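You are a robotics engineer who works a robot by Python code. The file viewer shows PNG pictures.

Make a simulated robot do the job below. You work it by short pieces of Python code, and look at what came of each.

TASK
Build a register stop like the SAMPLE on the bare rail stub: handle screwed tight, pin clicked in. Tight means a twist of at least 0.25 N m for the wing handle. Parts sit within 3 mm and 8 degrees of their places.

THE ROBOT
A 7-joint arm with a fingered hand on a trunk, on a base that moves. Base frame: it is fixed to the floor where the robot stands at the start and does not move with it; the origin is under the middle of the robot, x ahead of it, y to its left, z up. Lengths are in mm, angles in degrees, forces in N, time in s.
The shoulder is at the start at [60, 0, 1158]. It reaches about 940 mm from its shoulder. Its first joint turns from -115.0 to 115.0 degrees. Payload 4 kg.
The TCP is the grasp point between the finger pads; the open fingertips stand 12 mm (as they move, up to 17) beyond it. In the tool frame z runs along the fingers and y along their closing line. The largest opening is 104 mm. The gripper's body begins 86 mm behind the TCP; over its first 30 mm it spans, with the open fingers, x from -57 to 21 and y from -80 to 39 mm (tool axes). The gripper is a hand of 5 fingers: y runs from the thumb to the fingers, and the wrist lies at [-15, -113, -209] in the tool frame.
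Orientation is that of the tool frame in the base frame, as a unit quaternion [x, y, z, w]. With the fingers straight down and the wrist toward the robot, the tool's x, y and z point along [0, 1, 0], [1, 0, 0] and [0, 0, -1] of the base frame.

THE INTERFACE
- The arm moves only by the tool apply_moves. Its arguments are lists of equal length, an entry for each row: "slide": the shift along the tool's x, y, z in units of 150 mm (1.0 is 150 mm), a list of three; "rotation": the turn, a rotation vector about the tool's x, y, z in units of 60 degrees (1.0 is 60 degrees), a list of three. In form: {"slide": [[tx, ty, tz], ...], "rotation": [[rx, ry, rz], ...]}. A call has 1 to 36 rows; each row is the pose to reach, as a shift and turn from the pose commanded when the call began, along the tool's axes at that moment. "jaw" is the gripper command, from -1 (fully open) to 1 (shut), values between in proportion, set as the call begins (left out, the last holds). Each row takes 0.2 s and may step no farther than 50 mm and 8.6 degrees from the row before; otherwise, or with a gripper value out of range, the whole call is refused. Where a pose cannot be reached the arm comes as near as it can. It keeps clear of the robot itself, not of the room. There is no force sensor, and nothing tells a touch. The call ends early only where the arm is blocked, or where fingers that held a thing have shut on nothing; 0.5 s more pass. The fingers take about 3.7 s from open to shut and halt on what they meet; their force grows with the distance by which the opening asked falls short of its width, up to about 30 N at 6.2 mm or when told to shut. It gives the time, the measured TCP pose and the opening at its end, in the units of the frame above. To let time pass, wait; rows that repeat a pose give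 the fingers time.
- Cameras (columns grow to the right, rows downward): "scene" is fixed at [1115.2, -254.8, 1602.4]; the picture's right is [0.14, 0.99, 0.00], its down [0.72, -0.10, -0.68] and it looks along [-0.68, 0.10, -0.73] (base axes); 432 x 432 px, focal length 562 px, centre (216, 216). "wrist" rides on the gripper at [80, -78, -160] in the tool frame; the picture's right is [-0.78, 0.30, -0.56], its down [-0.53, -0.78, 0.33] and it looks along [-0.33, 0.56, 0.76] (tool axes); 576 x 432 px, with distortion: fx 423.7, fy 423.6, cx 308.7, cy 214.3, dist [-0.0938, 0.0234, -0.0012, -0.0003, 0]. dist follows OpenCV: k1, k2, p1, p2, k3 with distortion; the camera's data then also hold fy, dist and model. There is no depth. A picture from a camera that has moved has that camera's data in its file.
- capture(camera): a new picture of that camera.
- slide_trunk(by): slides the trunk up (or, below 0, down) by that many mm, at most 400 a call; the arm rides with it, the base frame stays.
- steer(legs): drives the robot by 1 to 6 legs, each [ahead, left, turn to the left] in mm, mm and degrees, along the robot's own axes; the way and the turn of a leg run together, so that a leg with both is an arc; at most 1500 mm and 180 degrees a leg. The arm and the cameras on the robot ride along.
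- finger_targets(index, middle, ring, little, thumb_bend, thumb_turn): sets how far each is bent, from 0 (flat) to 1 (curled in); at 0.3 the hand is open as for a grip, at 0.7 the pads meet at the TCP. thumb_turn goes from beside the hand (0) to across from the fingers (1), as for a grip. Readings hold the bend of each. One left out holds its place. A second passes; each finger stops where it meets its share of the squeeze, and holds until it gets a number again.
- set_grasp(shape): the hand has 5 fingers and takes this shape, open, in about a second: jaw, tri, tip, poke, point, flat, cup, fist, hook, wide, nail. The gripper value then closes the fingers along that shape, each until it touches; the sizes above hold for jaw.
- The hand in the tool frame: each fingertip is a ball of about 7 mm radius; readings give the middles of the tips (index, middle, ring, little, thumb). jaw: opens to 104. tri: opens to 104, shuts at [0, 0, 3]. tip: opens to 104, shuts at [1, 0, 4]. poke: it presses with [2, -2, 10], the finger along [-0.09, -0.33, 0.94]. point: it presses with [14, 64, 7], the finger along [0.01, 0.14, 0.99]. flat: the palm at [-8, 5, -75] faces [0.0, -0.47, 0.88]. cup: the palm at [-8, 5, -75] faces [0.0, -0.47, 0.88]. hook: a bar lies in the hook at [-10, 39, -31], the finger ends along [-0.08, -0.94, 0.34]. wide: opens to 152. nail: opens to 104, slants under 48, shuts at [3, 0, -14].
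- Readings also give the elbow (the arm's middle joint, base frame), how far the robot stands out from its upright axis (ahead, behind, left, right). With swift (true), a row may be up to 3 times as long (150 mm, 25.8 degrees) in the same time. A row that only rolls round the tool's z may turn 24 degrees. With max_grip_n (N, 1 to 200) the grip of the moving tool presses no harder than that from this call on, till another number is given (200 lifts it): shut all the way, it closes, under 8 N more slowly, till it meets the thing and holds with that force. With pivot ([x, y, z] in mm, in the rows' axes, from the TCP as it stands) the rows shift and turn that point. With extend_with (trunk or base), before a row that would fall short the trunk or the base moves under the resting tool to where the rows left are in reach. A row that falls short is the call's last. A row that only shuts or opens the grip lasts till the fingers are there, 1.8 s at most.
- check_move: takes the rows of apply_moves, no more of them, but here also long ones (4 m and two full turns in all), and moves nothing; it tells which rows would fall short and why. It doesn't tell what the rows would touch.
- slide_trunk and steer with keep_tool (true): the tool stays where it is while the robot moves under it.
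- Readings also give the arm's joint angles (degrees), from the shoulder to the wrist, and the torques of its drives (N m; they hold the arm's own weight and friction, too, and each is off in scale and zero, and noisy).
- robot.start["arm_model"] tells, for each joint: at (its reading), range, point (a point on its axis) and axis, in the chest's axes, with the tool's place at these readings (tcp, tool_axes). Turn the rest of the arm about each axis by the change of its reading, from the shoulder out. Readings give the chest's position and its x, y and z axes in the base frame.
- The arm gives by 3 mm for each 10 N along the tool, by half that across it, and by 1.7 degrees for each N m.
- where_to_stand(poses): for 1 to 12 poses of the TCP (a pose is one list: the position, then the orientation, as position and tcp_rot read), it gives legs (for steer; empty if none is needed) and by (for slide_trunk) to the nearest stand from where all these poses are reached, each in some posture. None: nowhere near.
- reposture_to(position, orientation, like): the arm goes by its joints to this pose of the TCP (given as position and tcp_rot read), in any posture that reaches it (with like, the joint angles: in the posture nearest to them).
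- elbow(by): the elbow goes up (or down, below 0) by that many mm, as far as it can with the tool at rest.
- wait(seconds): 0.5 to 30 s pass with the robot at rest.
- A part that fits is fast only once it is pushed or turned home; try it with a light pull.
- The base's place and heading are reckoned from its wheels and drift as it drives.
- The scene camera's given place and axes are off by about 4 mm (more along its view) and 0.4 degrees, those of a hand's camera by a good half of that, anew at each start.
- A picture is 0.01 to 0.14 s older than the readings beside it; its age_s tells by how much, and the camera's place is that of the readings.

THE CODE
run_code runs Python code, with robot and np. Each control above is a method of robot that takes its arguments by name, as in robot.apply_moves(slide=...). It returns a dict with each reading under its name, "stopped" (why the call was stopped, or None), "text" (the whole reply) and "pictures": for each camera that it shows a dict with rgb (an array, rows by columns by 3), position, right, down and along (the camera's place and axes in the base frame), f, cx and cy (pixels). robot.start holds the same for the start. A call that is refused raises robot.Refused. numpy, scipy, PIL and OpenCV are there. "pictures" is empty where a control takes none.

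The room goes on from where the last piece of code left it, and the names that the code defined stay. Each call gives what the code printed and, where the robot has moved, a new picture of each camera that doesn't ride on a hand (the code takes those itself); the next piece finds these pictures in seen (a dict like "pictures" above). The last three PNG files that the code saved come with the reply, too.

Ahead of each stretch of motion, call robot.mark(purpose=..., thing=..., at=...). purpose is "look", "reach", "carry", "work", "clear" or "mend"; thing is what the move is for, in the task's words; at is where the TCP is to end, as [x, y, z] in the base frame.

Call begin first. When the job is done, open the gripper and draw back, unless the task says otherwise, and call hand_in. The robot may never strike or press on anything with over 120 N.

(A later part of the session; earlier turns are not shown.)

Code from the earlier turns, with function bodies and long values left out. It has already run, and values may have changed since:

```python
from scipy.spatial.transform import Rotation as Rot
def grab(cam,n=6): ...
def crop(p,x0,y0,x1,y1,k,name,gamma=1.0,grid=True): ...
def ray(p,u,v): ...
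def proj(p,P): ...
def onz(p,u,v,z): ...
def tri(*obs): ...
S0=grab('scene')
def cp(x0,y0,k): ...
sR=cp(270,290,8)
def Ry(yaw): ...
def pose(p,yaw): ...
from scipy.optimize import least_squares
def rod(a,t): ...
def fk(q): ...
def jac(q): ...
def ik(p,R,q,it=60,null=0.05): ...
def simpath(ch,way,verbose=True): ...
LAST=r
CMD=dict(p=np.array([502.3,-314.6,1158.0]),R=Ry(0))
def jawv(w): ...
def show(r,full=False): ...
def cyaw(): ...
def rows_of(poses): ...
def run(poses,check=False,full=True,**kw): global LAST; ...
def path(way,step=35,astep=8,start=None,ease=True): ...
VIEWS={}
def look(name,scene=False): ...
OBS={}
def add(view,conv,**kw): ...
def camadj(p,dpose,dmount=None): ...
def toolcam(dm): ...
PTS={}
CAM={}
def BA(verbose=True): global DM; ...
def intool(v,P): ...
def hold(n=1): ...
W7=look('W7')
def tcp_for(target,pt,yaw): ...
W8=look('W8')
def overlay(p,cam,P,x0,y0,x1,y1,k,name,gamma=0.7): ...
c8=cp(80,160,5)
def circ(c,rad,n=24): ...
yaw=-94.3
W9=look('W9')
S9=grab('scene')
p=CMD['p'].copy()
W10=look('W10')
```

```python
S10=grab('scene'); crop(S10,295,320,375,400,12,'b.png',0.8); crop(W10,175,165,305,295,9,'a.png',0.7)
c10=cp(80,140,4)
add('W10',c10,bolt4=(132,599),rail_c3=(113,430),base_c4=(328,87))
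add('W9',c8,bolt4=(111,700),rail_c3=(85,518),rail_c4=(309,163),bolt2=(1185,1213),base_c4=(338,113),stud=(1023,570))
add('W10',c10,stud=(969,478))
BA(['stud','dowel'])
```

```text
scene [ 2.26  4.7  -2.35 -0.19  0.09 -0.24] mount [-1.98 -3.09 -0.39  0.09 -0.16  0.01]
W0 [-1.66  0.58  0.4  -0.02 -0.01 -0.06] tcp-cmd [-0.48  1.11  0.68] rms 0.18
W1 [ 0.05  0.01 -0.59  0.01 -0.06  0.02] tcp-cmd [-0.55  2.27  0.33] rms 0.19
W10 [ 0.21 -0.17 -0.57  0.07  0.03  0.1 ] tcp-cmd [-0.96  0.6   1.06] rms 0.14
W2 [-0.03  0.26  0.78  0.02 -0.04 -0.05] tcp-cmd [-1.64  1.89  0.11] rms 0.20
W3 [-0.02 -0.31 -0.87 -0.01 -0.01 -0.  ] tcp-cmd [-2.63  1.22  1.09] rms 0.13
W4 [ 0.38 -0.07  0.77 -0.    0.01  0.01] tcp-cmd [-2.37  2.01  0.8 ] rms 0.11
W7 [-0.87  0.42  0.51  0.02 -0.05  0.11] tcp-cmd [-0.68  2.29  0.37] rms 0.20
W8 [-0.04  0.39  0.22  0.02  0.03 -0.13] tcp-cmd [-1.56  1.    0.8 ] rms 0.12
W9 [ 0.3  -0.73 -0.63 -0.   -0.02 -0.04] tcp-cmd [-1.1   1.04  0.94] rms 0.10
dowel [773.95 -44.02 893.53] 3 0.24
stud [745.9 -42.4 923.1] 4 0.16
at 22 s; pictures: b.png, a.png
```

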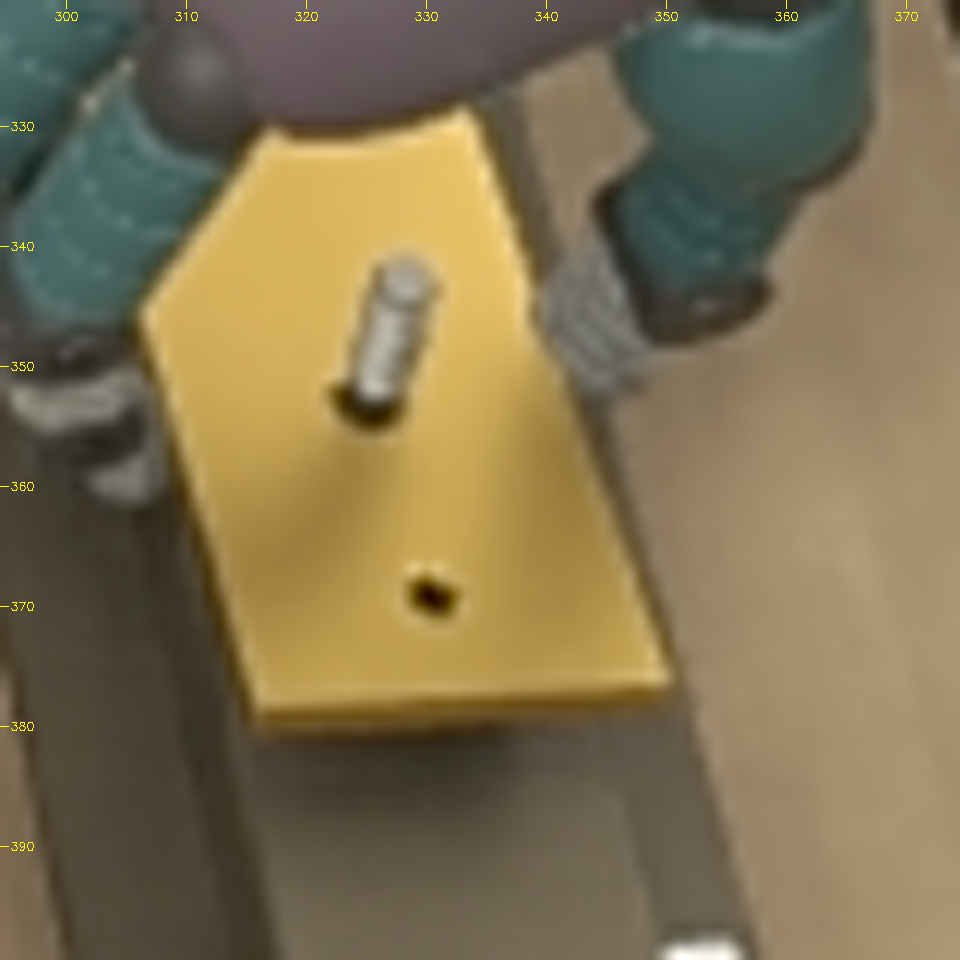

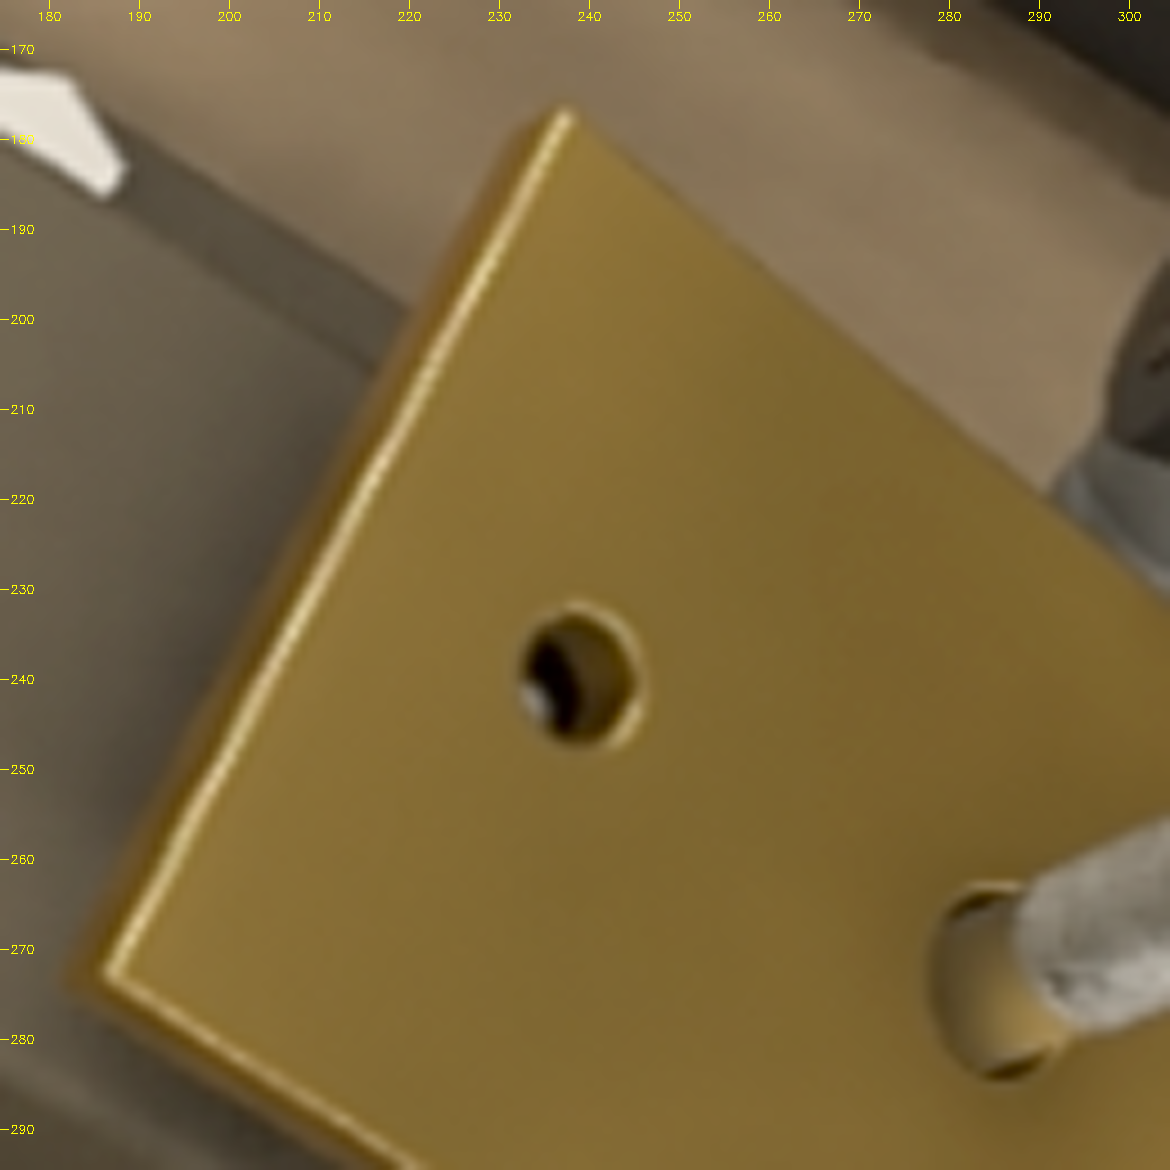

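```python
PLATE=dict(big=(0,0,0),small=(28.05,0,0),c1=(41.9,24,0),c2=(41.9,-24,0))
def fitpose(model,obs,x0,prior=None):
    def f(x):
        R=Rot.from_euler('ZYX',x[3:],degrees=True); r=[]
        for cam,k,uv in obs: r.append((proj(cam,R.apply(model[k])+x[:3])[0]-uv)/0.3)
        if prior is not None: r.append((x-np.array(x0))/np.array(prior))
        return np.concatenate(r)
    s=least_squares(f,x0); cov=np.linalg.pinv(s.jac.T@s.jac)
    print('pose',s.x,'sd',np.sqrt(np.diag(cov)),'rms px %.2f'%(0.3*np.sqrt(np.mean(s.fun**2)))); return s.x
def place(x,pt): return Rot.from_euler('ZYX',x[3:],degrees=True).apply(pt)+x[:3]
ca=cp(175,165,9); cb=cp(295,320,12)
x=fitpose(PLATE,[(CAM['W10'],'c1',ca(106,973)),(CAM['W10'],'c2',ca(566,108)),(CAM['W10'],'small',ca(582,678)),(CAM['W10'],'big',ca(1003,982)),(CAM['S'],'c1',cb(673,686)),(CAM['S'],'c2',cb(257,713)),(CAM['S'],'small',cb(433,597))],[746,-42,892,-3,0,0])
print(place(x,[28.05,0,0]),place(x,[28.05,0,-5]),place(x,[0,0,-5]),place(x,[-61,0,-5]),PTS['dowel'],PTS['stud'],PTS['rail_c3'])
x9=fitpose(PLATE,[(CAM['W9'],'c1',c8(479,583)),(CAM['W9'],'c2',c8(717,123)),(CAM['W9'],'small',c8(744,419)),(CAM['W9'],'big',c8(1005,573)),(CAM['S'],'c1',cp(295,310,12)(709,727)),(CAM['S'],'c2',cp(295,310,12)(281,769)),(CAM['S'],'small',cp(295,310,12)(467,633))],[746,-42,920,-3,0,0])
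overlay(W10,CAM['W10'],np.vstack([circ(PTS['dowel'],1.8),place(x,circ([28.05,0,0],3.1)),place(x,circ([28.05,0,-5],3.1))]),220,220,260,260,24,'a.png',0.5)
```

```text
pose [745.5  -42.77 895.06  -3.01  -9.69  -2.48] sd [0.11 0.18 0.32 0.19 0.37 0.46] rms px 0.18
[773.11 -44.23 899.78] [773.94 -44.49 894.85] [746.33 -43.04 890.13] [686.29 -39.88 879.86] [773.95 -44.02 893.53] [745.9 -42.4 923.1] [816.29 -24.76 876.68]
pose [746.39 -42.43 920.77  -2.94  -0.12   0.4 ] sd [0.1  0.17 0.35 0.18 0.46 0.49] rms px 0.07
at 22 s; pictures: a.png
```

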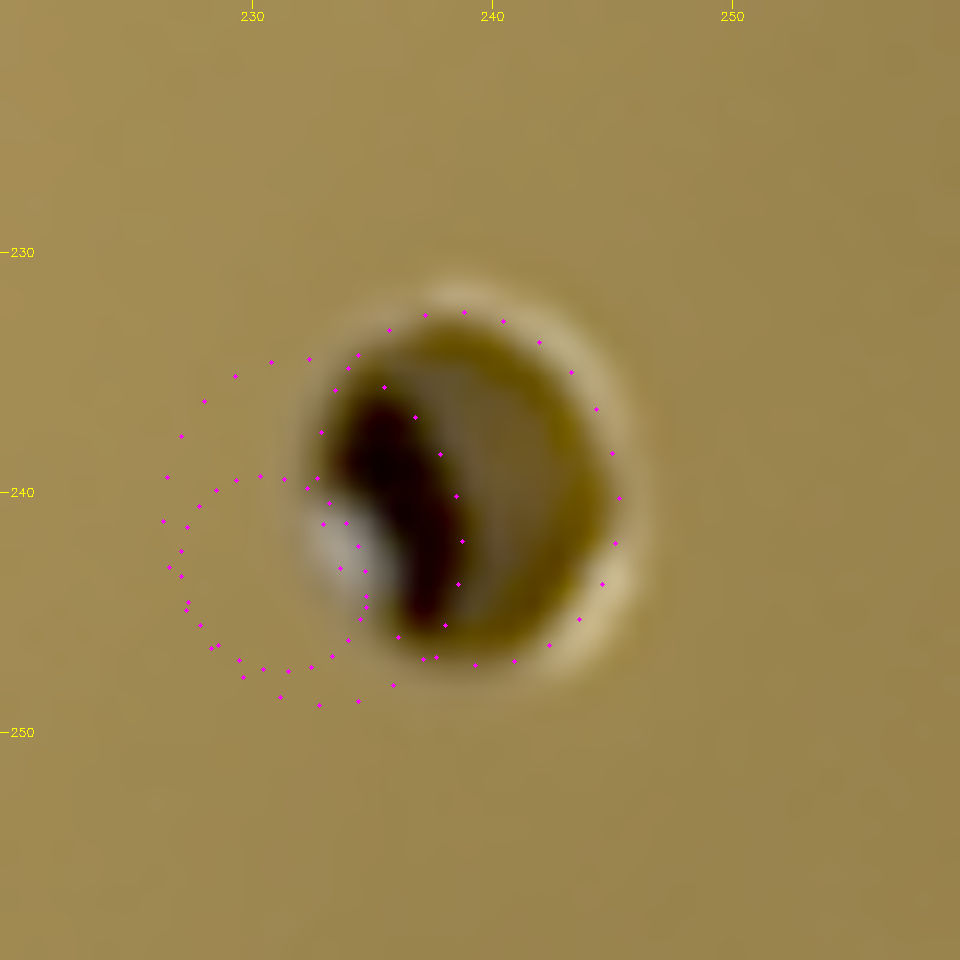

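```python
def obj_rows(x,xt,n,pivot=(0,0,0),off=np.zeros(3)):
    """move held object from pose x to pose xt; off = true tcp - cmd"""
    Ra=Rot.from_euler('ZYX',x[3:],degrees=True);Rb=Rot.from_euler('ZYX',xt[3:],degrees=True)
    a=place(np.array(x),pivot);b=place(np.array(xt),pivot);v=(Rb*Ra.inv()).as_rotvec();out=[]
    for s in (np.linspace(0,1,n+1)[1:] if np.isscalar(n) else n):
        D=Rot.from_rotvec(v*s); out.append((a+(b-a)*s+D.apply(CMD['p']+off-a)-off,D*CMD['R']))
    return out
robot.mark(purpose='mend',thing='yellow plate',at=[737,-42,901])
xt=np.array([745.9,-42.4,900.9,-3.25,0,0])
r=run(obj_rows(x,xt,[0.15,0.4,0.65,0.88,1],pivot=(0,0,-3),off=np.array([-1,0.6,1])))
W11=look('W11'); S11=grab('scene')
crop(W11,80,120,350,330,5,'a.png',0.7); crop(S11,295,320,375,400,12,'b.png',0.8)
```

```text
t 24.1 stop None pos [735.2, -39.2, 898.4] cmd [738.64 -42.57 899.61] ypr [-94.35   2.39  -9.86] cmdyaw -94.5 open 32.2
  q [-7.1, 62.7, 3.1, 63.3, 144.6, -75.6, -64.3] tau [2.37, -24.34, -3.68, -8.6, -2.08, -0.56, 0.31] 
  tips [[8.7, 22.2, 2.6], [-9.5, 19.4, 1.6], [-25.0, -4.1, -65.0], [-36.1, -4.9, -71.3], [-0.6, -23.5, 2.1]] [0.58, 0.61, 1.0, 1.0, 0.58, 1.0] chest [118.6, -27.2, 1159.2]
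at 24 s; pictures: scene, a.png, b.png
```

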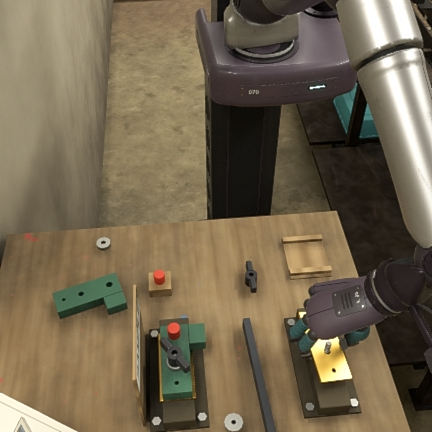

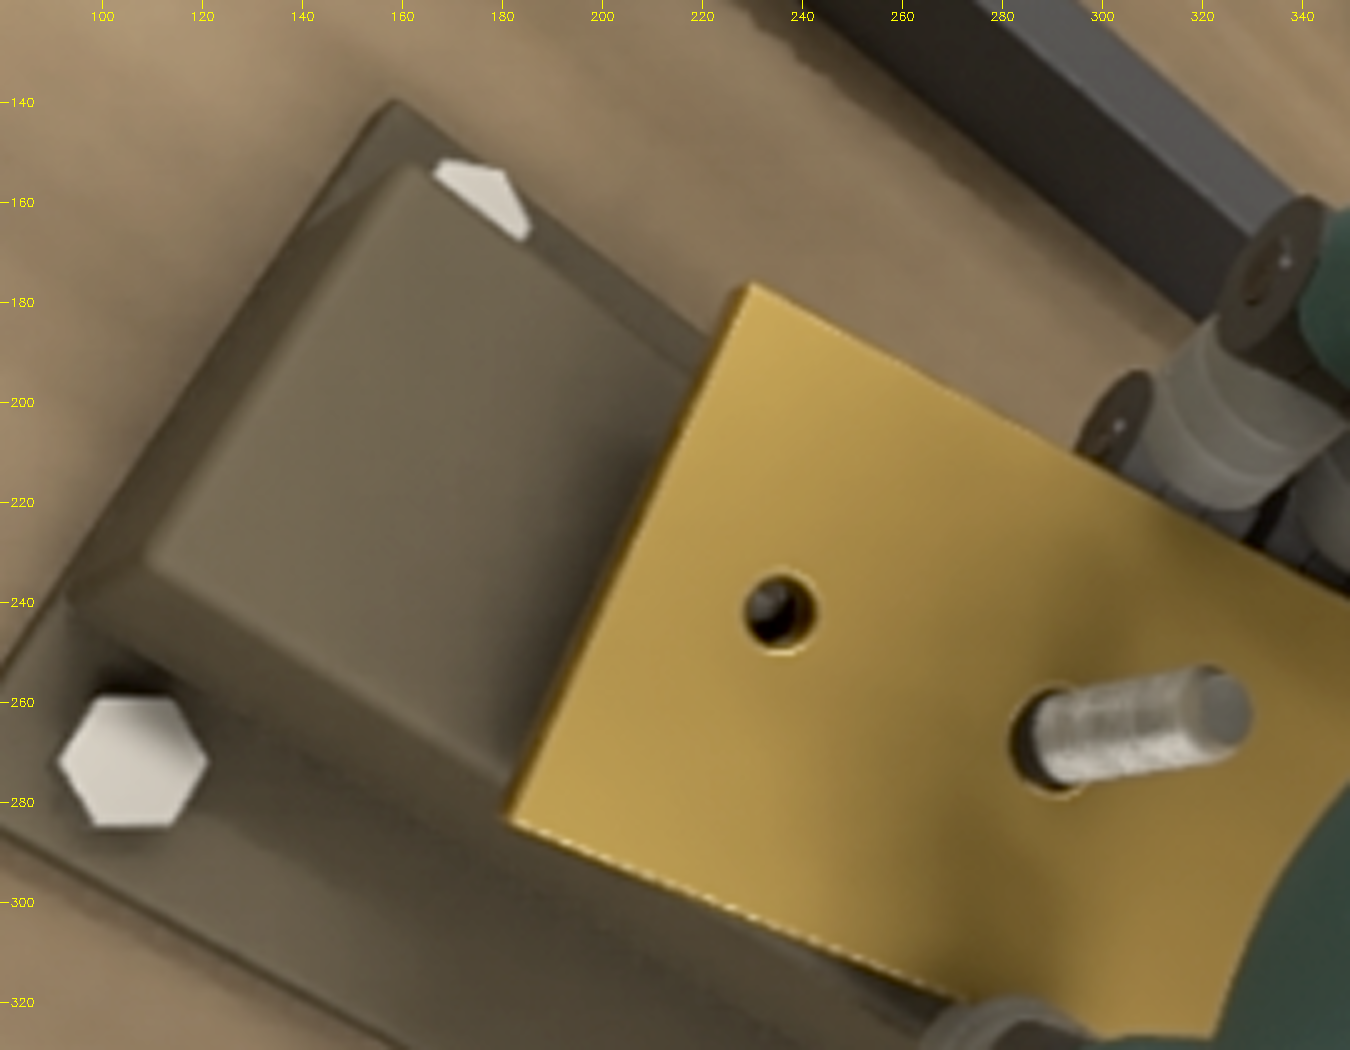

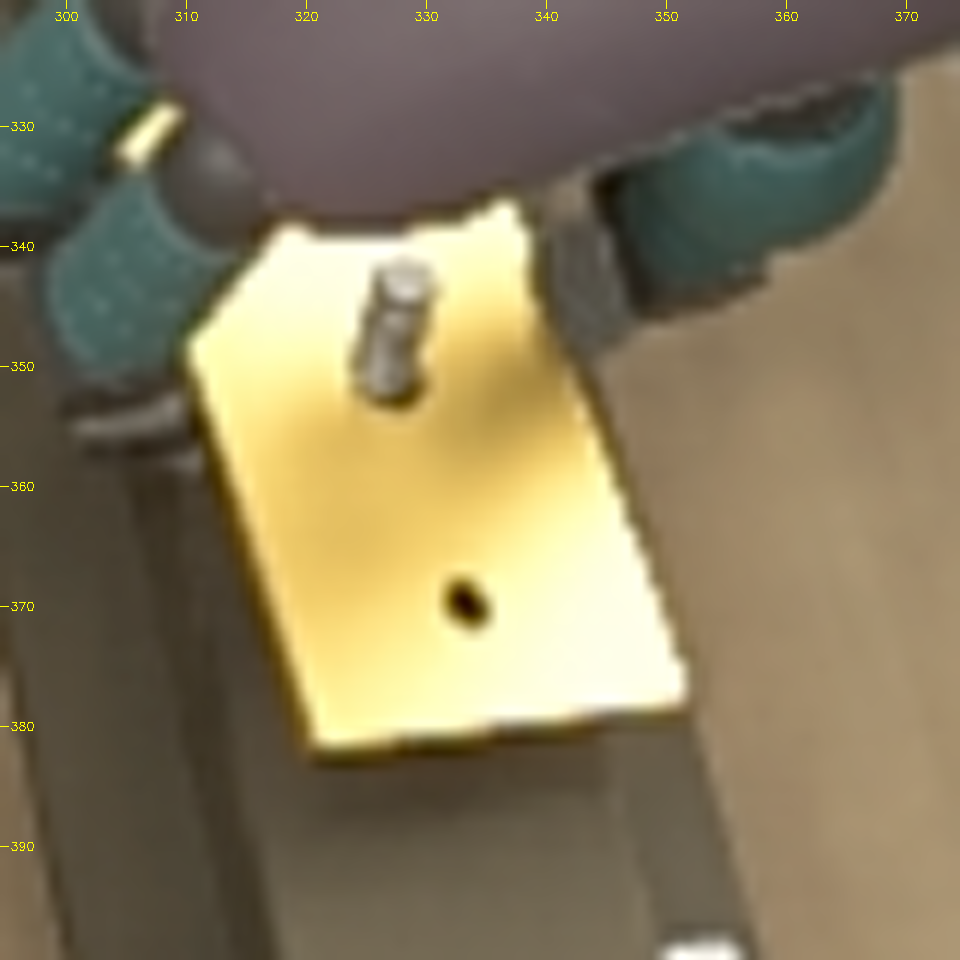

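```python
ca=cp(80,120,5)
add('W11',ca,bolt4=(133,761),rail_c3=(141,558),rail_c4=(408,160),base_c4=(396,97),stud=(1223,711))
BA(['stud','dowel'])
x=fitpose(PLATE,[(CAM['W11'],'c1',ca(509,823)),(CAM['W11'],'c2',ca(751,281)),(CAM['W11'],'small',ca(781,611)),(CAM['W11'],'big',ca(1057,741)),(CAM['S'],'c1',cb(692,705)),(CAM['S'],'c2',cb(313,751)),(CAM['S'],'small',cb(466,603))],[746,-42,892,-3,0,0])
print(place(x,[28.05,0,0]),place(x,[28.05,0,-5.5]),place(x,[0,0,-5.5]),place(x,[-61,0,-5.5]))
c=CAM['W11']; print(np.array(LAST['fingertips'])@c['Rt'].T+c['tcp'])
crop(W11,150,130,450,430,4,'a.png',0.7)
```

```text
scene [ 2.4   4.9  -1.96 -0.19  0.1  -0.22] mount [-1.86 -3.05 -1.11  0.09 -0.17 -0.  ]
W0 [-1.66  0.59  0.35 -0.02 -0.01 -0.06] tcp-cmd [-0.49  1.12  0.62] rms 0.18
W1 [ 0.04  0.02 -0.65  0.02 -0.05  0.02] tcp-cmd [-0.56  2.28  0.27] rms 0.19
W10 [ 0.07 -0.04 -0.79  0.08  0.05  0.1 ] tcp-cmd [-1.1   0.72  0.83] rms 0.13
W11 [ 0.63 -0.59  0.65 -0.03 -0.05  0.03] tcp-cmd [-2.02  3.08 -1.45] rms 0.22
W2 [-0.05  0.26  0.74  0.02 -0.03 -0.05] tcp-cmd [-1.65  1.89  0.08] rms 0.20
W3 [-0.04 -0.3  -0.88 -0.01 -0.01 -0.  ] tcp-cmd [-2.65  1.24  1.08] rms 0.13
W4 [ 0.37 -0.06  0.75 -0.    0.01  0.01] tcp-cmd [-2.37  2.02  0.78] rms 0.11
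W7 [-1.05  0.55  0.44  0.03 -0.04  0.11] tcp-cmd [-0.86  2.42  0.3 ] rms 0.21
W8 [-0.2   0.57  0.13  0.02  0.03 -0.14] tcp-cmd [-1.73  1.17  0.7 ] rms 0.12
W9 [ 0.16 -0.59 -0.8   0.01  0.   -0.05] tcp-cmd [-1.24  1.18  0.78] rms 0.13
dowel [773.88 -43.88 894.16] 3 0.24
stud [745.84 -42.41 923.48] 5 0.18
pose [746.24 -42.03 902.92   3.71   8.5  -12.79] sd [0.14 0.18 0.34 0.24 0.51 0.86] rms px 0.22
[773.92 -40.23 898.77] [773.21 -41.5  893.46] [745.53 -43.29 897.61] [685.32 -47.2  906.63]
[[742.99 -62.09 893.24]
 [725.5  -58.06 897.49]
 [723.46 -36.97 966.62]
 [713.69 -35.71 974.78]
 [737.52 -15.93 897.1 ]]
at 24 s; pictures: a.png
```

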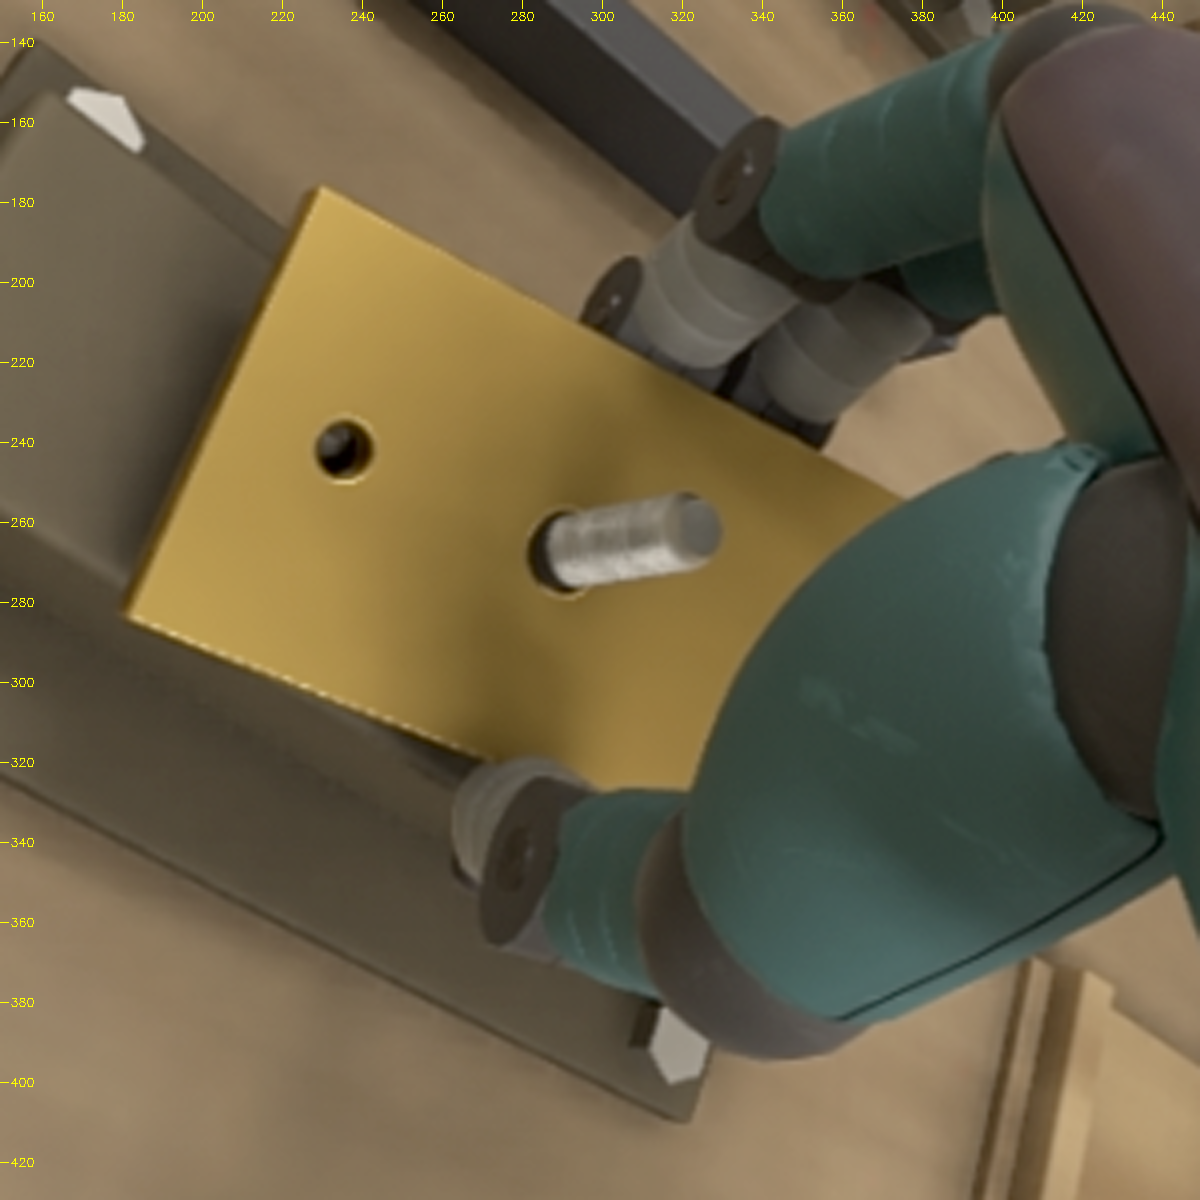

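```python
from scipy.spatial.transform import Slerp
def lerp(p,R,ss):
    sl=Slerp([0,1],Rot.concatenate([CMD['R'],R])); p0=CMD['p'].copy()
    return [(p0+(np.array(p)-p0)*s,sl(s)) for s in ss]
r=run(lerp([738.0,-43.0,894.8],Ry(-94.5),[0.05,0.25,0.5,0.75,0.92,1]),jaw=jawv(41),max_grip_n=4)
W12=look('W12'); S12=grab('scene')
crop(W12,80,140,350,350,5,'a.png',0.7); crop(S12,295,320,375,400,12,'b.png',0.8)
```

```text
t 25.6 stop None pos [736.4, -40.8, 894.3] cmd [738.  -43.  894.8] ypr [-94.24  -0.01  -0.34] cmdyaw -94.5 open 41.5
  q [-10.0, 59.0, 0.3, 72.6, 140.1, -65.6, -53.0] tau [-0.35, -20.1, -2.38, -5.71, -0.82, -0.74, 0.13] 
  tips [[8.4, 25.7, 3.7], [-8.6, 24.6, 2.3], [-25.0, -4.1, -65.0], [-36.1, -4.9, -71.3], [-1.0, -29.6, 2.7]] [0.56, 0.57, 1.0, 1.0, 0.52, 1.0] chest [118.7, -27.8, 1159.2]
at 26 s; pictures: scene, a.png, b.png
```

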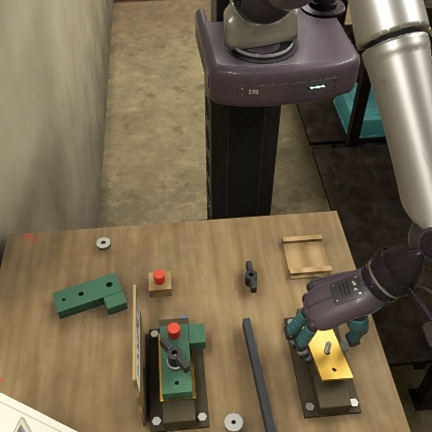

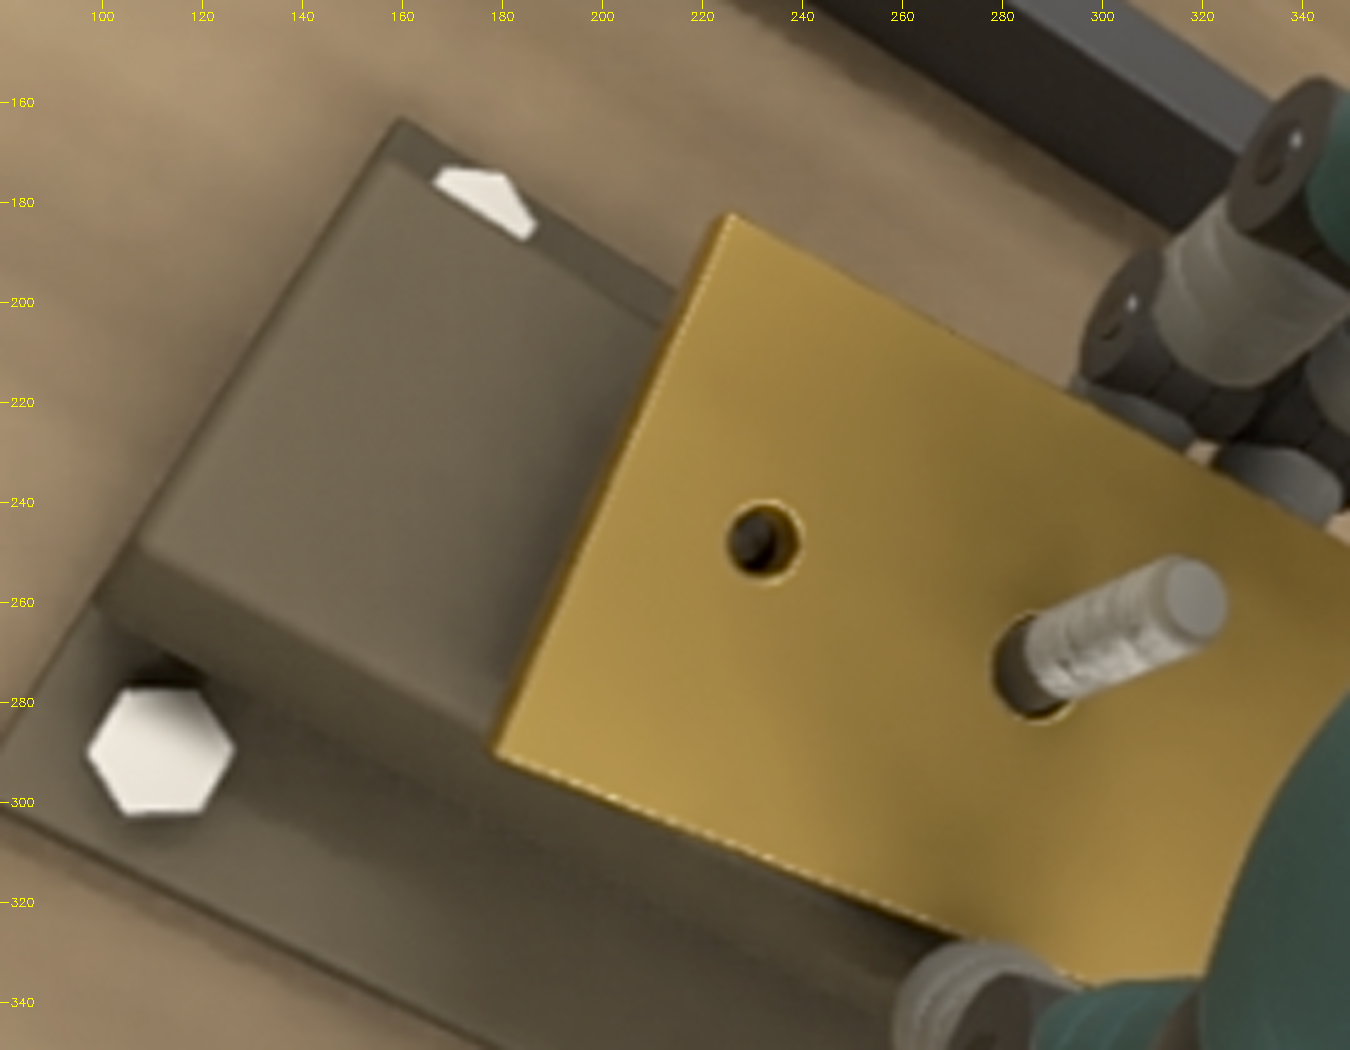

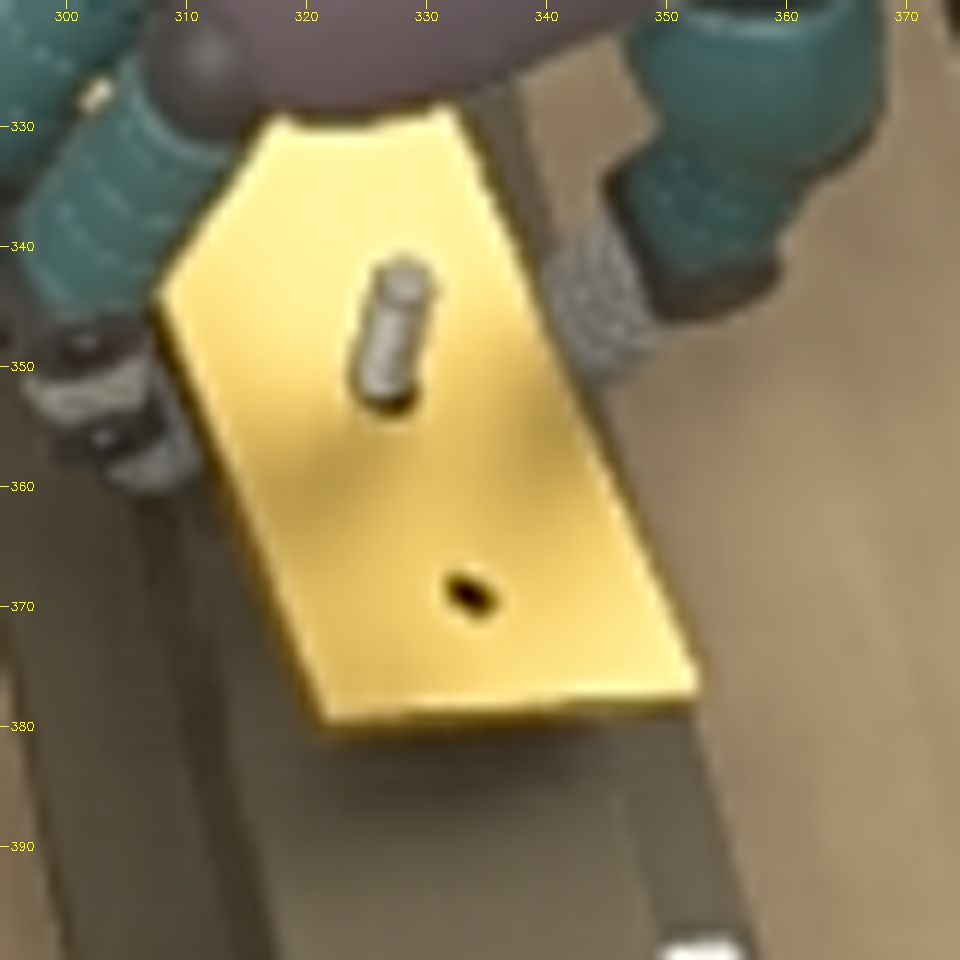

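```python
def locate(name,conv,**kw):
    """camera pose of one view from known points"""
    add(name,conv,**kw); p=VIEWS[name]; ks=[k for k in kw if k in PTS]; P=np.array([PTS[k] for k in ks]); uv=np.array([OBS[k][name] for k in ks])
    f=lambda d:np.r_[((proj(camadj(p,d,DM),P)-uv)/0.3).ravel(),d[:3]/1.0,d[3:]/0.12]
    s=least_squares(f,np.zeros(6)); CAM[name]=camadj(p,s.x,DM); c=CAM[name]
    print(name,'d',s.x,'tcp',c['tcp'],'tcp-cmd',c['tcp']-p['cmd']['p'],'res',np.abs(proj(c,P)-uv).max().round(2)); return c
ca=cp(80,140,5)
c=locate('W12',ca,bolt4=(161,751),rail_c3=(137,541),base_c4=(401,115),stud=(1194,601))
x=fitpose(PLATE,[(c,'c1',ca(493,753)),(c,'c2',ca(732,211)),(c,'small',ca(765,542)),(c,'big',ca(1036,669)),(CAM['S'],'c1',cb(703,696)),(CAM['S'],'c2',cb(326,721)),(CAM['S'],'small',cb(471,596))],[746,-42,892,-3,0,0])
print(place(x,[28.05,0,0]),place(x,[28.05,0,-5.5]),place(x,[0,0,-5.5]),place(x,[-61,0,-5.5]))
T=np.array(LAST['fingertips'])@c['Rt'].T+c['tcp'];print(T)
def inobj(x,P): return Rot.from_euler('ZYX',x[3:],degrees=True).inv().apply(np.array(P)-x[:3])
print(inobj(x,T),inobj(x,PTS['dowel']))
overlay(W12,c,np.vstack([T,circ(PTS['dowel'],1.8),place(x,[[41.9,24,-d] for d in (0,2,4,6)]),place(x,[[41.9,-24,-d] for d in (0,2,4,6)])]),160,160,380,380,5,'a.png',0.6)
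```

```text
W12 d [ 0.21 -0.2  -0.39  0.09  0.07  0.05] tcp [737.26 -41.88 895.74] tcp-cmd [-0.74  1.12  0.94] res 0.22
pose [745.99 -41.84 899.83   3.86  -2.09 -14.77] sd [0.1  0.18 0.34 0.24 0.47 0.77] rms px 0.17
[773.96 -39.96 900.85] [774.25 -41.34 895.54] [746.28 -43.23 894.51] [685.46 -47.33 892.28]
[[743.73 -68.12 892.  ]
 [726.87 -65.78 893.54]
 [713.15 -35.95 960.94]
 [702.19 -34.34 967.33]
 [738.4  -12.28 893.03]]
[[ -4.31 -23.25 -14.07]
 [-20.91 -20.44 -11.11]
 [-30.11  -8.04  62.26]
 [-40.7   -7.5   69.42]
 [ -5.83  30.69   1.27]] [27.46 -2.07 -7.45]
at 26 s; pictures: a.png
```

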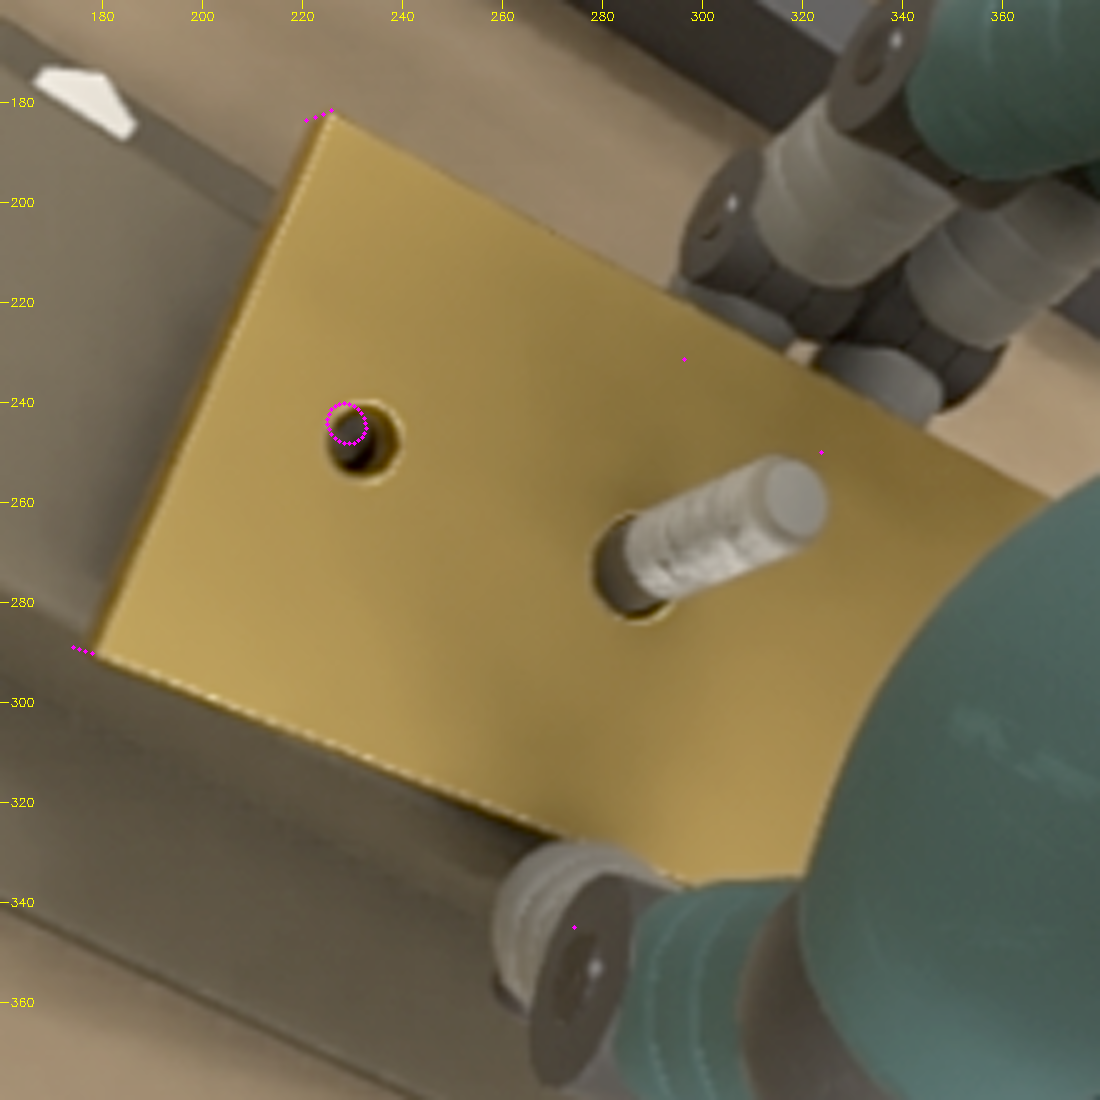

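```python
r=run(lerp([738.0,-42.0,891],Ry(-94.5),[0.5,1,1]),jaw=jawv(58),max_grip_n=10)
W13=look('W13'); S13=grab('scene')
crop(W13,80,140,350,350,5,'a.png',0.7); crop(S13,295,320,375,400,12,'b.png',0.8)
```

```text
t 26.7 stop None pos [735.9, -41.2, 891.5] cmd [738. -42. 891.] ypr [-94.24  -0.13  -0.34] cmdyaw -94.5 open 57.6
  q [-10.1, 59.5, 0.3, 72.4, 140.0, -65.5, -52.7] tau [-0.27, -19.79, -1.67, -5.83, -0.61, -0.63, 0.06] 
  tips [[8.6, 36.8, 4.3], [-9.4, 36.3, 4.5], [-25.2, -6.3, -57.0], [-35.5, -8.1, -63.4], [0.2, -37.5, 1.8]] [0.48, 0.48, 0.96, 0.97, 0.49, 1.0] chest [117.5, -28.5, 1158.9]
at 27 s; pictures: scene, a.png, b.png
```

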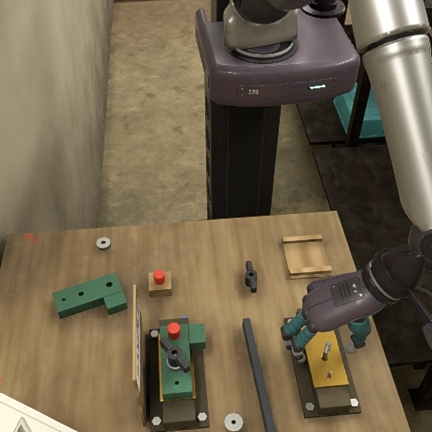

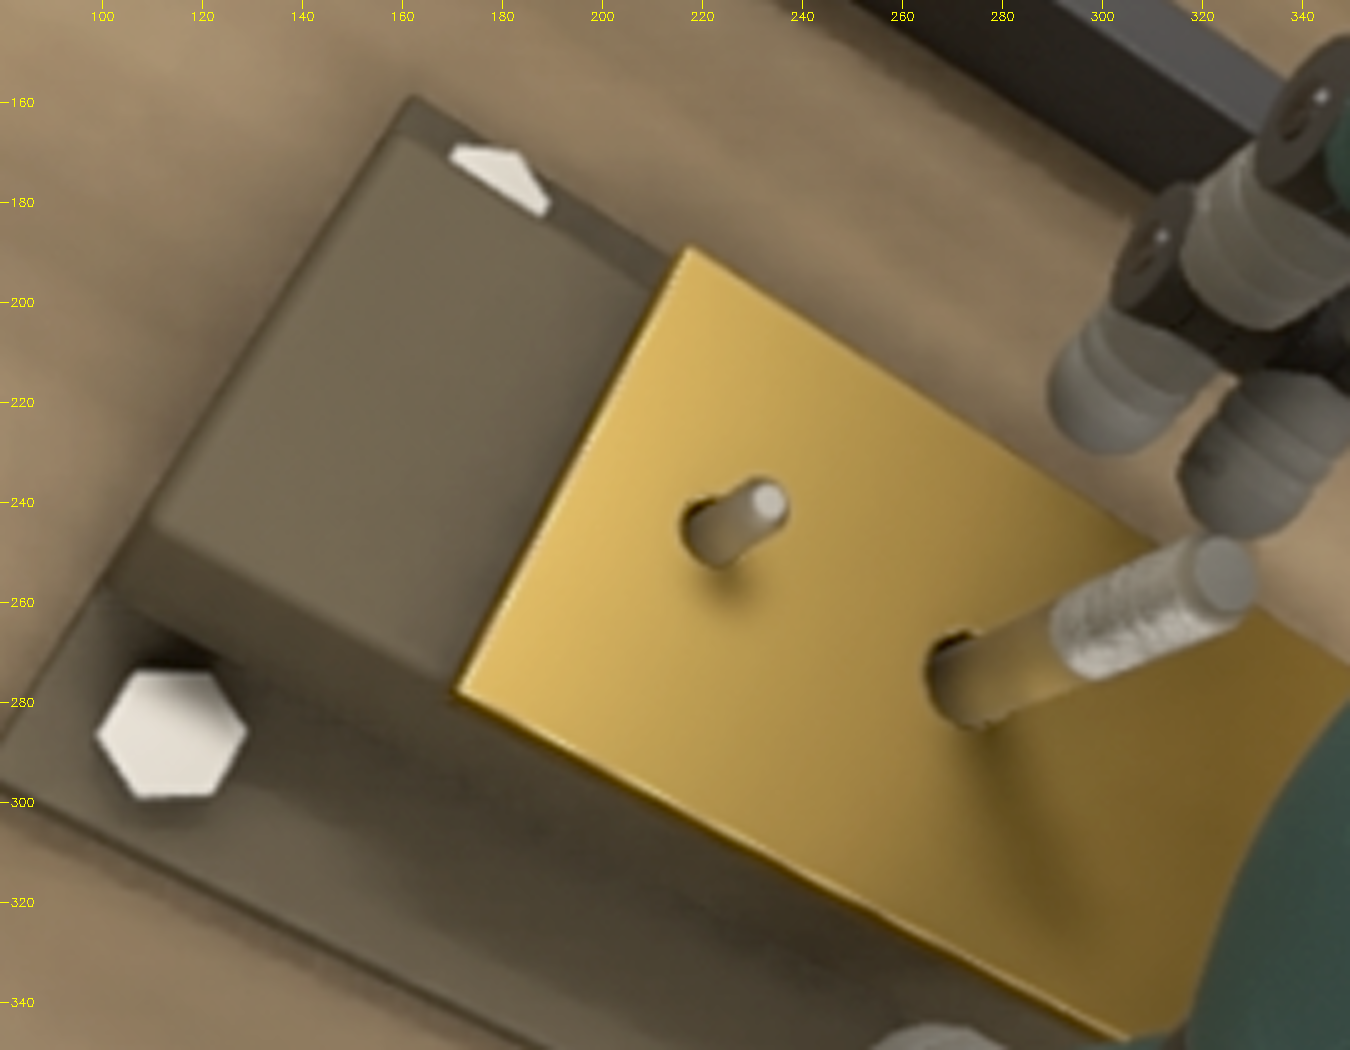

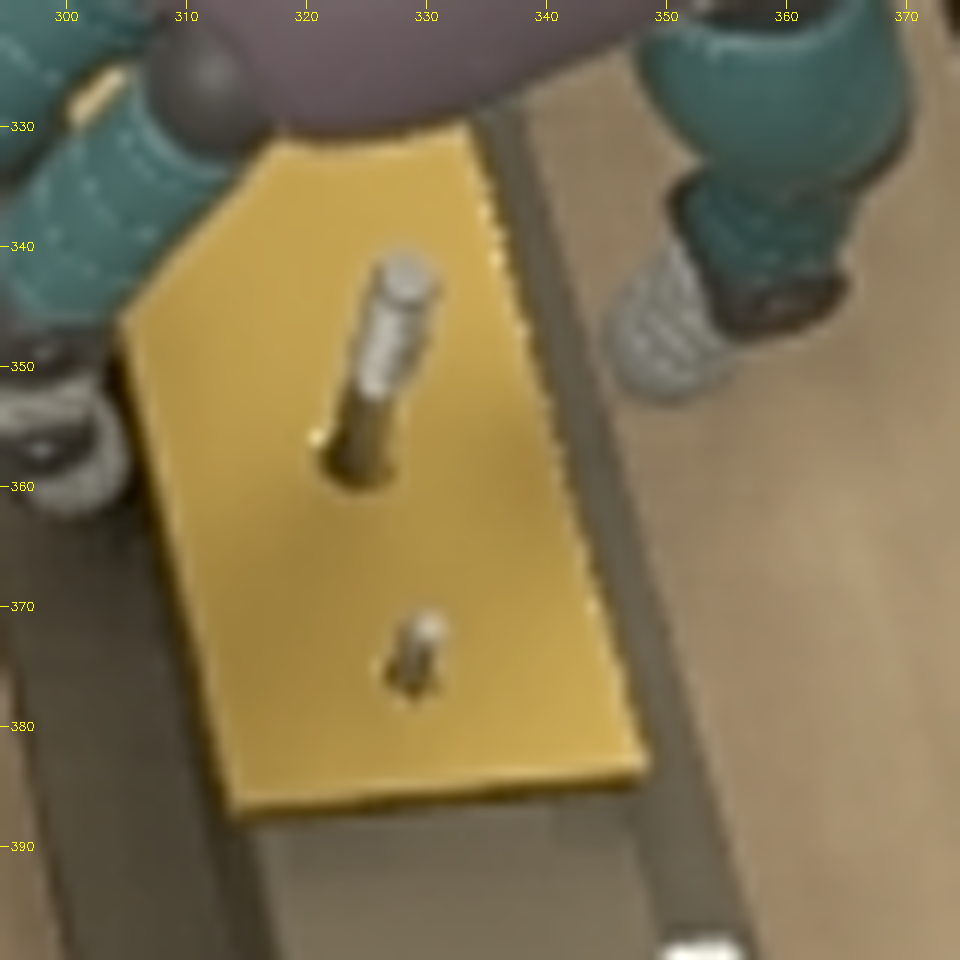

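```python
add('W13',ca,bolt4=(172,733),rail_c3=(148,519),base_c4=(412,93),stud=(1224,573),dowel=(769,500))
BA(['stud','dowel','rail_c3','g_big','g_mid','g_small','g_c1','g_c2','g_c3','g_c4','g_c5','red1','S_small','washer','handle','pin_top','S_pin','S_handle']); c=CAM['W13']
x=fitpose(PLATE,[(c,'c1',ca(455,691)),(c,'c2',ca(688,245)),(CAM['S'],'c1',cb(650,771)),(CAM['S'],'c2',cb(232,808))],[746,-42,882,-3,0,0],prior=[5,5,5,5,5,5])
print(proj(toolcam(DM),LAST['fingertips'][:2]),ca(1107,396),ca(1241,477))
gm=PTS['g_mid']; d=PTS['g_small']-PTS['g_big']; gy=np.degrees(np.arctan2(d[1],d[0])); print('green yaw',gy)
xg=np.r_[gm,gy,0,0]
for k in ['g_big','g_small','g_c1','g_c2','g_c3','g_c4','g_c5']: print(k,inobj(xg,PTS[k]))
overlay(S0,CAM['S'],np.array([PTS[k]-[0,0,h] for k in('g_c3','g_c4','g_c5') for h in (0,18,20,22)]),45,265,135,325,12,'a.png')
```

```text
scene [ 2.25  5.04 -2.01 -0.19  0.1  -0.22] mount [-1.86 -3.03 -1.05  0.09 -0.18 -0.01]
W0 [-1.64  0.62  0.37 -0.02 -0.01 -0.06] tcp-cmd [-0.47  1.14  0.64] rms 0.18
W1 [ 0.03  0.05 -0.63  0.02 -0.06  0.02] tcp-cmd [-0.57  2.31  0.29] rms 0.19
W10 [ 0.01 -0.02 -0.75  0.06  0.05  0.09] tcp-cmd [-1.16  0.74  0.87] rms 0.12
W11 [ 0.56 -0.57  0.69 -0.05 -0.06  0.03] tcp-cmd [-2.09  3.1  -1.41] rms 0.23
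W12 [ 0.15 -0.16 -0.32  0.06  0.05  0.04] tcp-cmd [-0.8   1.16  1.01] rms 0.12
W13 [ 0.11  0.05  0.05  0.01 -0.01 -0.02] tcp-cmd [-1.1   1.16  0.66] rms 0.05
W2 [-0.05  0.27  0.76  0.02 -0.03 -0.05] tcp-cmd [-1.65  1.91  0.09] rms 0.20
W3 [-0.03 -0.3  -0.87 -0.01 -0.01 -0.  ] tcp-cmd [-2.64  1.23  1.09] rms 0.13
W4 [ 0.38 -0.07  0.78 -0.    0.01  0.01] tcp-cmd [-2.36  2.01  0.81] rms 0.11
W7 [-1.12  0.57  0.47  0.02 -0.06  0.11] tcp-cmd [-0.93  2.43  0.33] rms 0.21
W8 [-0.26  0.59  0.2   0.02  0.03 -0.14] tcp-cmd [-1.79  1.19  0.77] rms 0.12
W9 [ 0.1  -0.56 -0.74 -0.    0.   -0.06] tcp-cmd [-1.3   1.21  0.83] rms 0.13
washer [ 458.19 -353.97  855.83] 3 0.11
g_big [ 559.85 -343.94  868.13] 3 0.23
g_mid [ 571.6  -388.29  868.21] 4 0.16
g_small [ 578.65 -415.4   868.22] 4 0.30
g_c1 [ 536.56 -333.67  867.97] 3 0.27
g_c2 [ 563.52 -433.92  867.97] 3 0.17
g_c3 [ 601.1  -423.61  868.11] 3 0.25
g_c4 [ 597.52 -317.88  867.89] 3 0.33
g_c5 [ 605.57 -347.6   867.86] 3 0.39
pin_top [ 564.15 -262.8   885.44] 3 0.18
handle [ 575.46 -114.9   870.73] 3 0.22
S_pin [ 688.88 -249.19  920.61] 4 0.33
S_handle [ 734.92 -251.78  934.03] 4 0.22
red1 [ 480.63 -385.12  848.64] 3 0.52
dowel [773.77 -43.84 894.31] 4 0.24
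S_small [ 762.87 -253.35  903.56] 2 0.10
rail_c3 [816.21 -24.62 877.26] 7 0.55
stud [745.77 -42.39 923.48] 7 0.22
pose [746.07 -42.41 882.76  -3.16  -0.56   0.18] sd [0.13 0.27 2.96 0.24 4.04 0.56] rms px 0.04
[[302.49 214.05]
 [328.91 233.48]] (300.9, 218.7) (327.7, 234.9)
green yaw -75.26801525248001
g_big [-45.88  -0.08  -0.08]
g_small [28.02 -0.08  0.01]
g_c1 [-61.73 -19.99  -0.24]
g_c2 [ 42.08 -19.42  -0.24]
g_c3 [41.67 19.55 -0.1 ]
g_c4 [-61.5   42.98  -0.32]
g_c5 [-30.71  43.2   -0.34]
at 27 s; pictures: a.png
```

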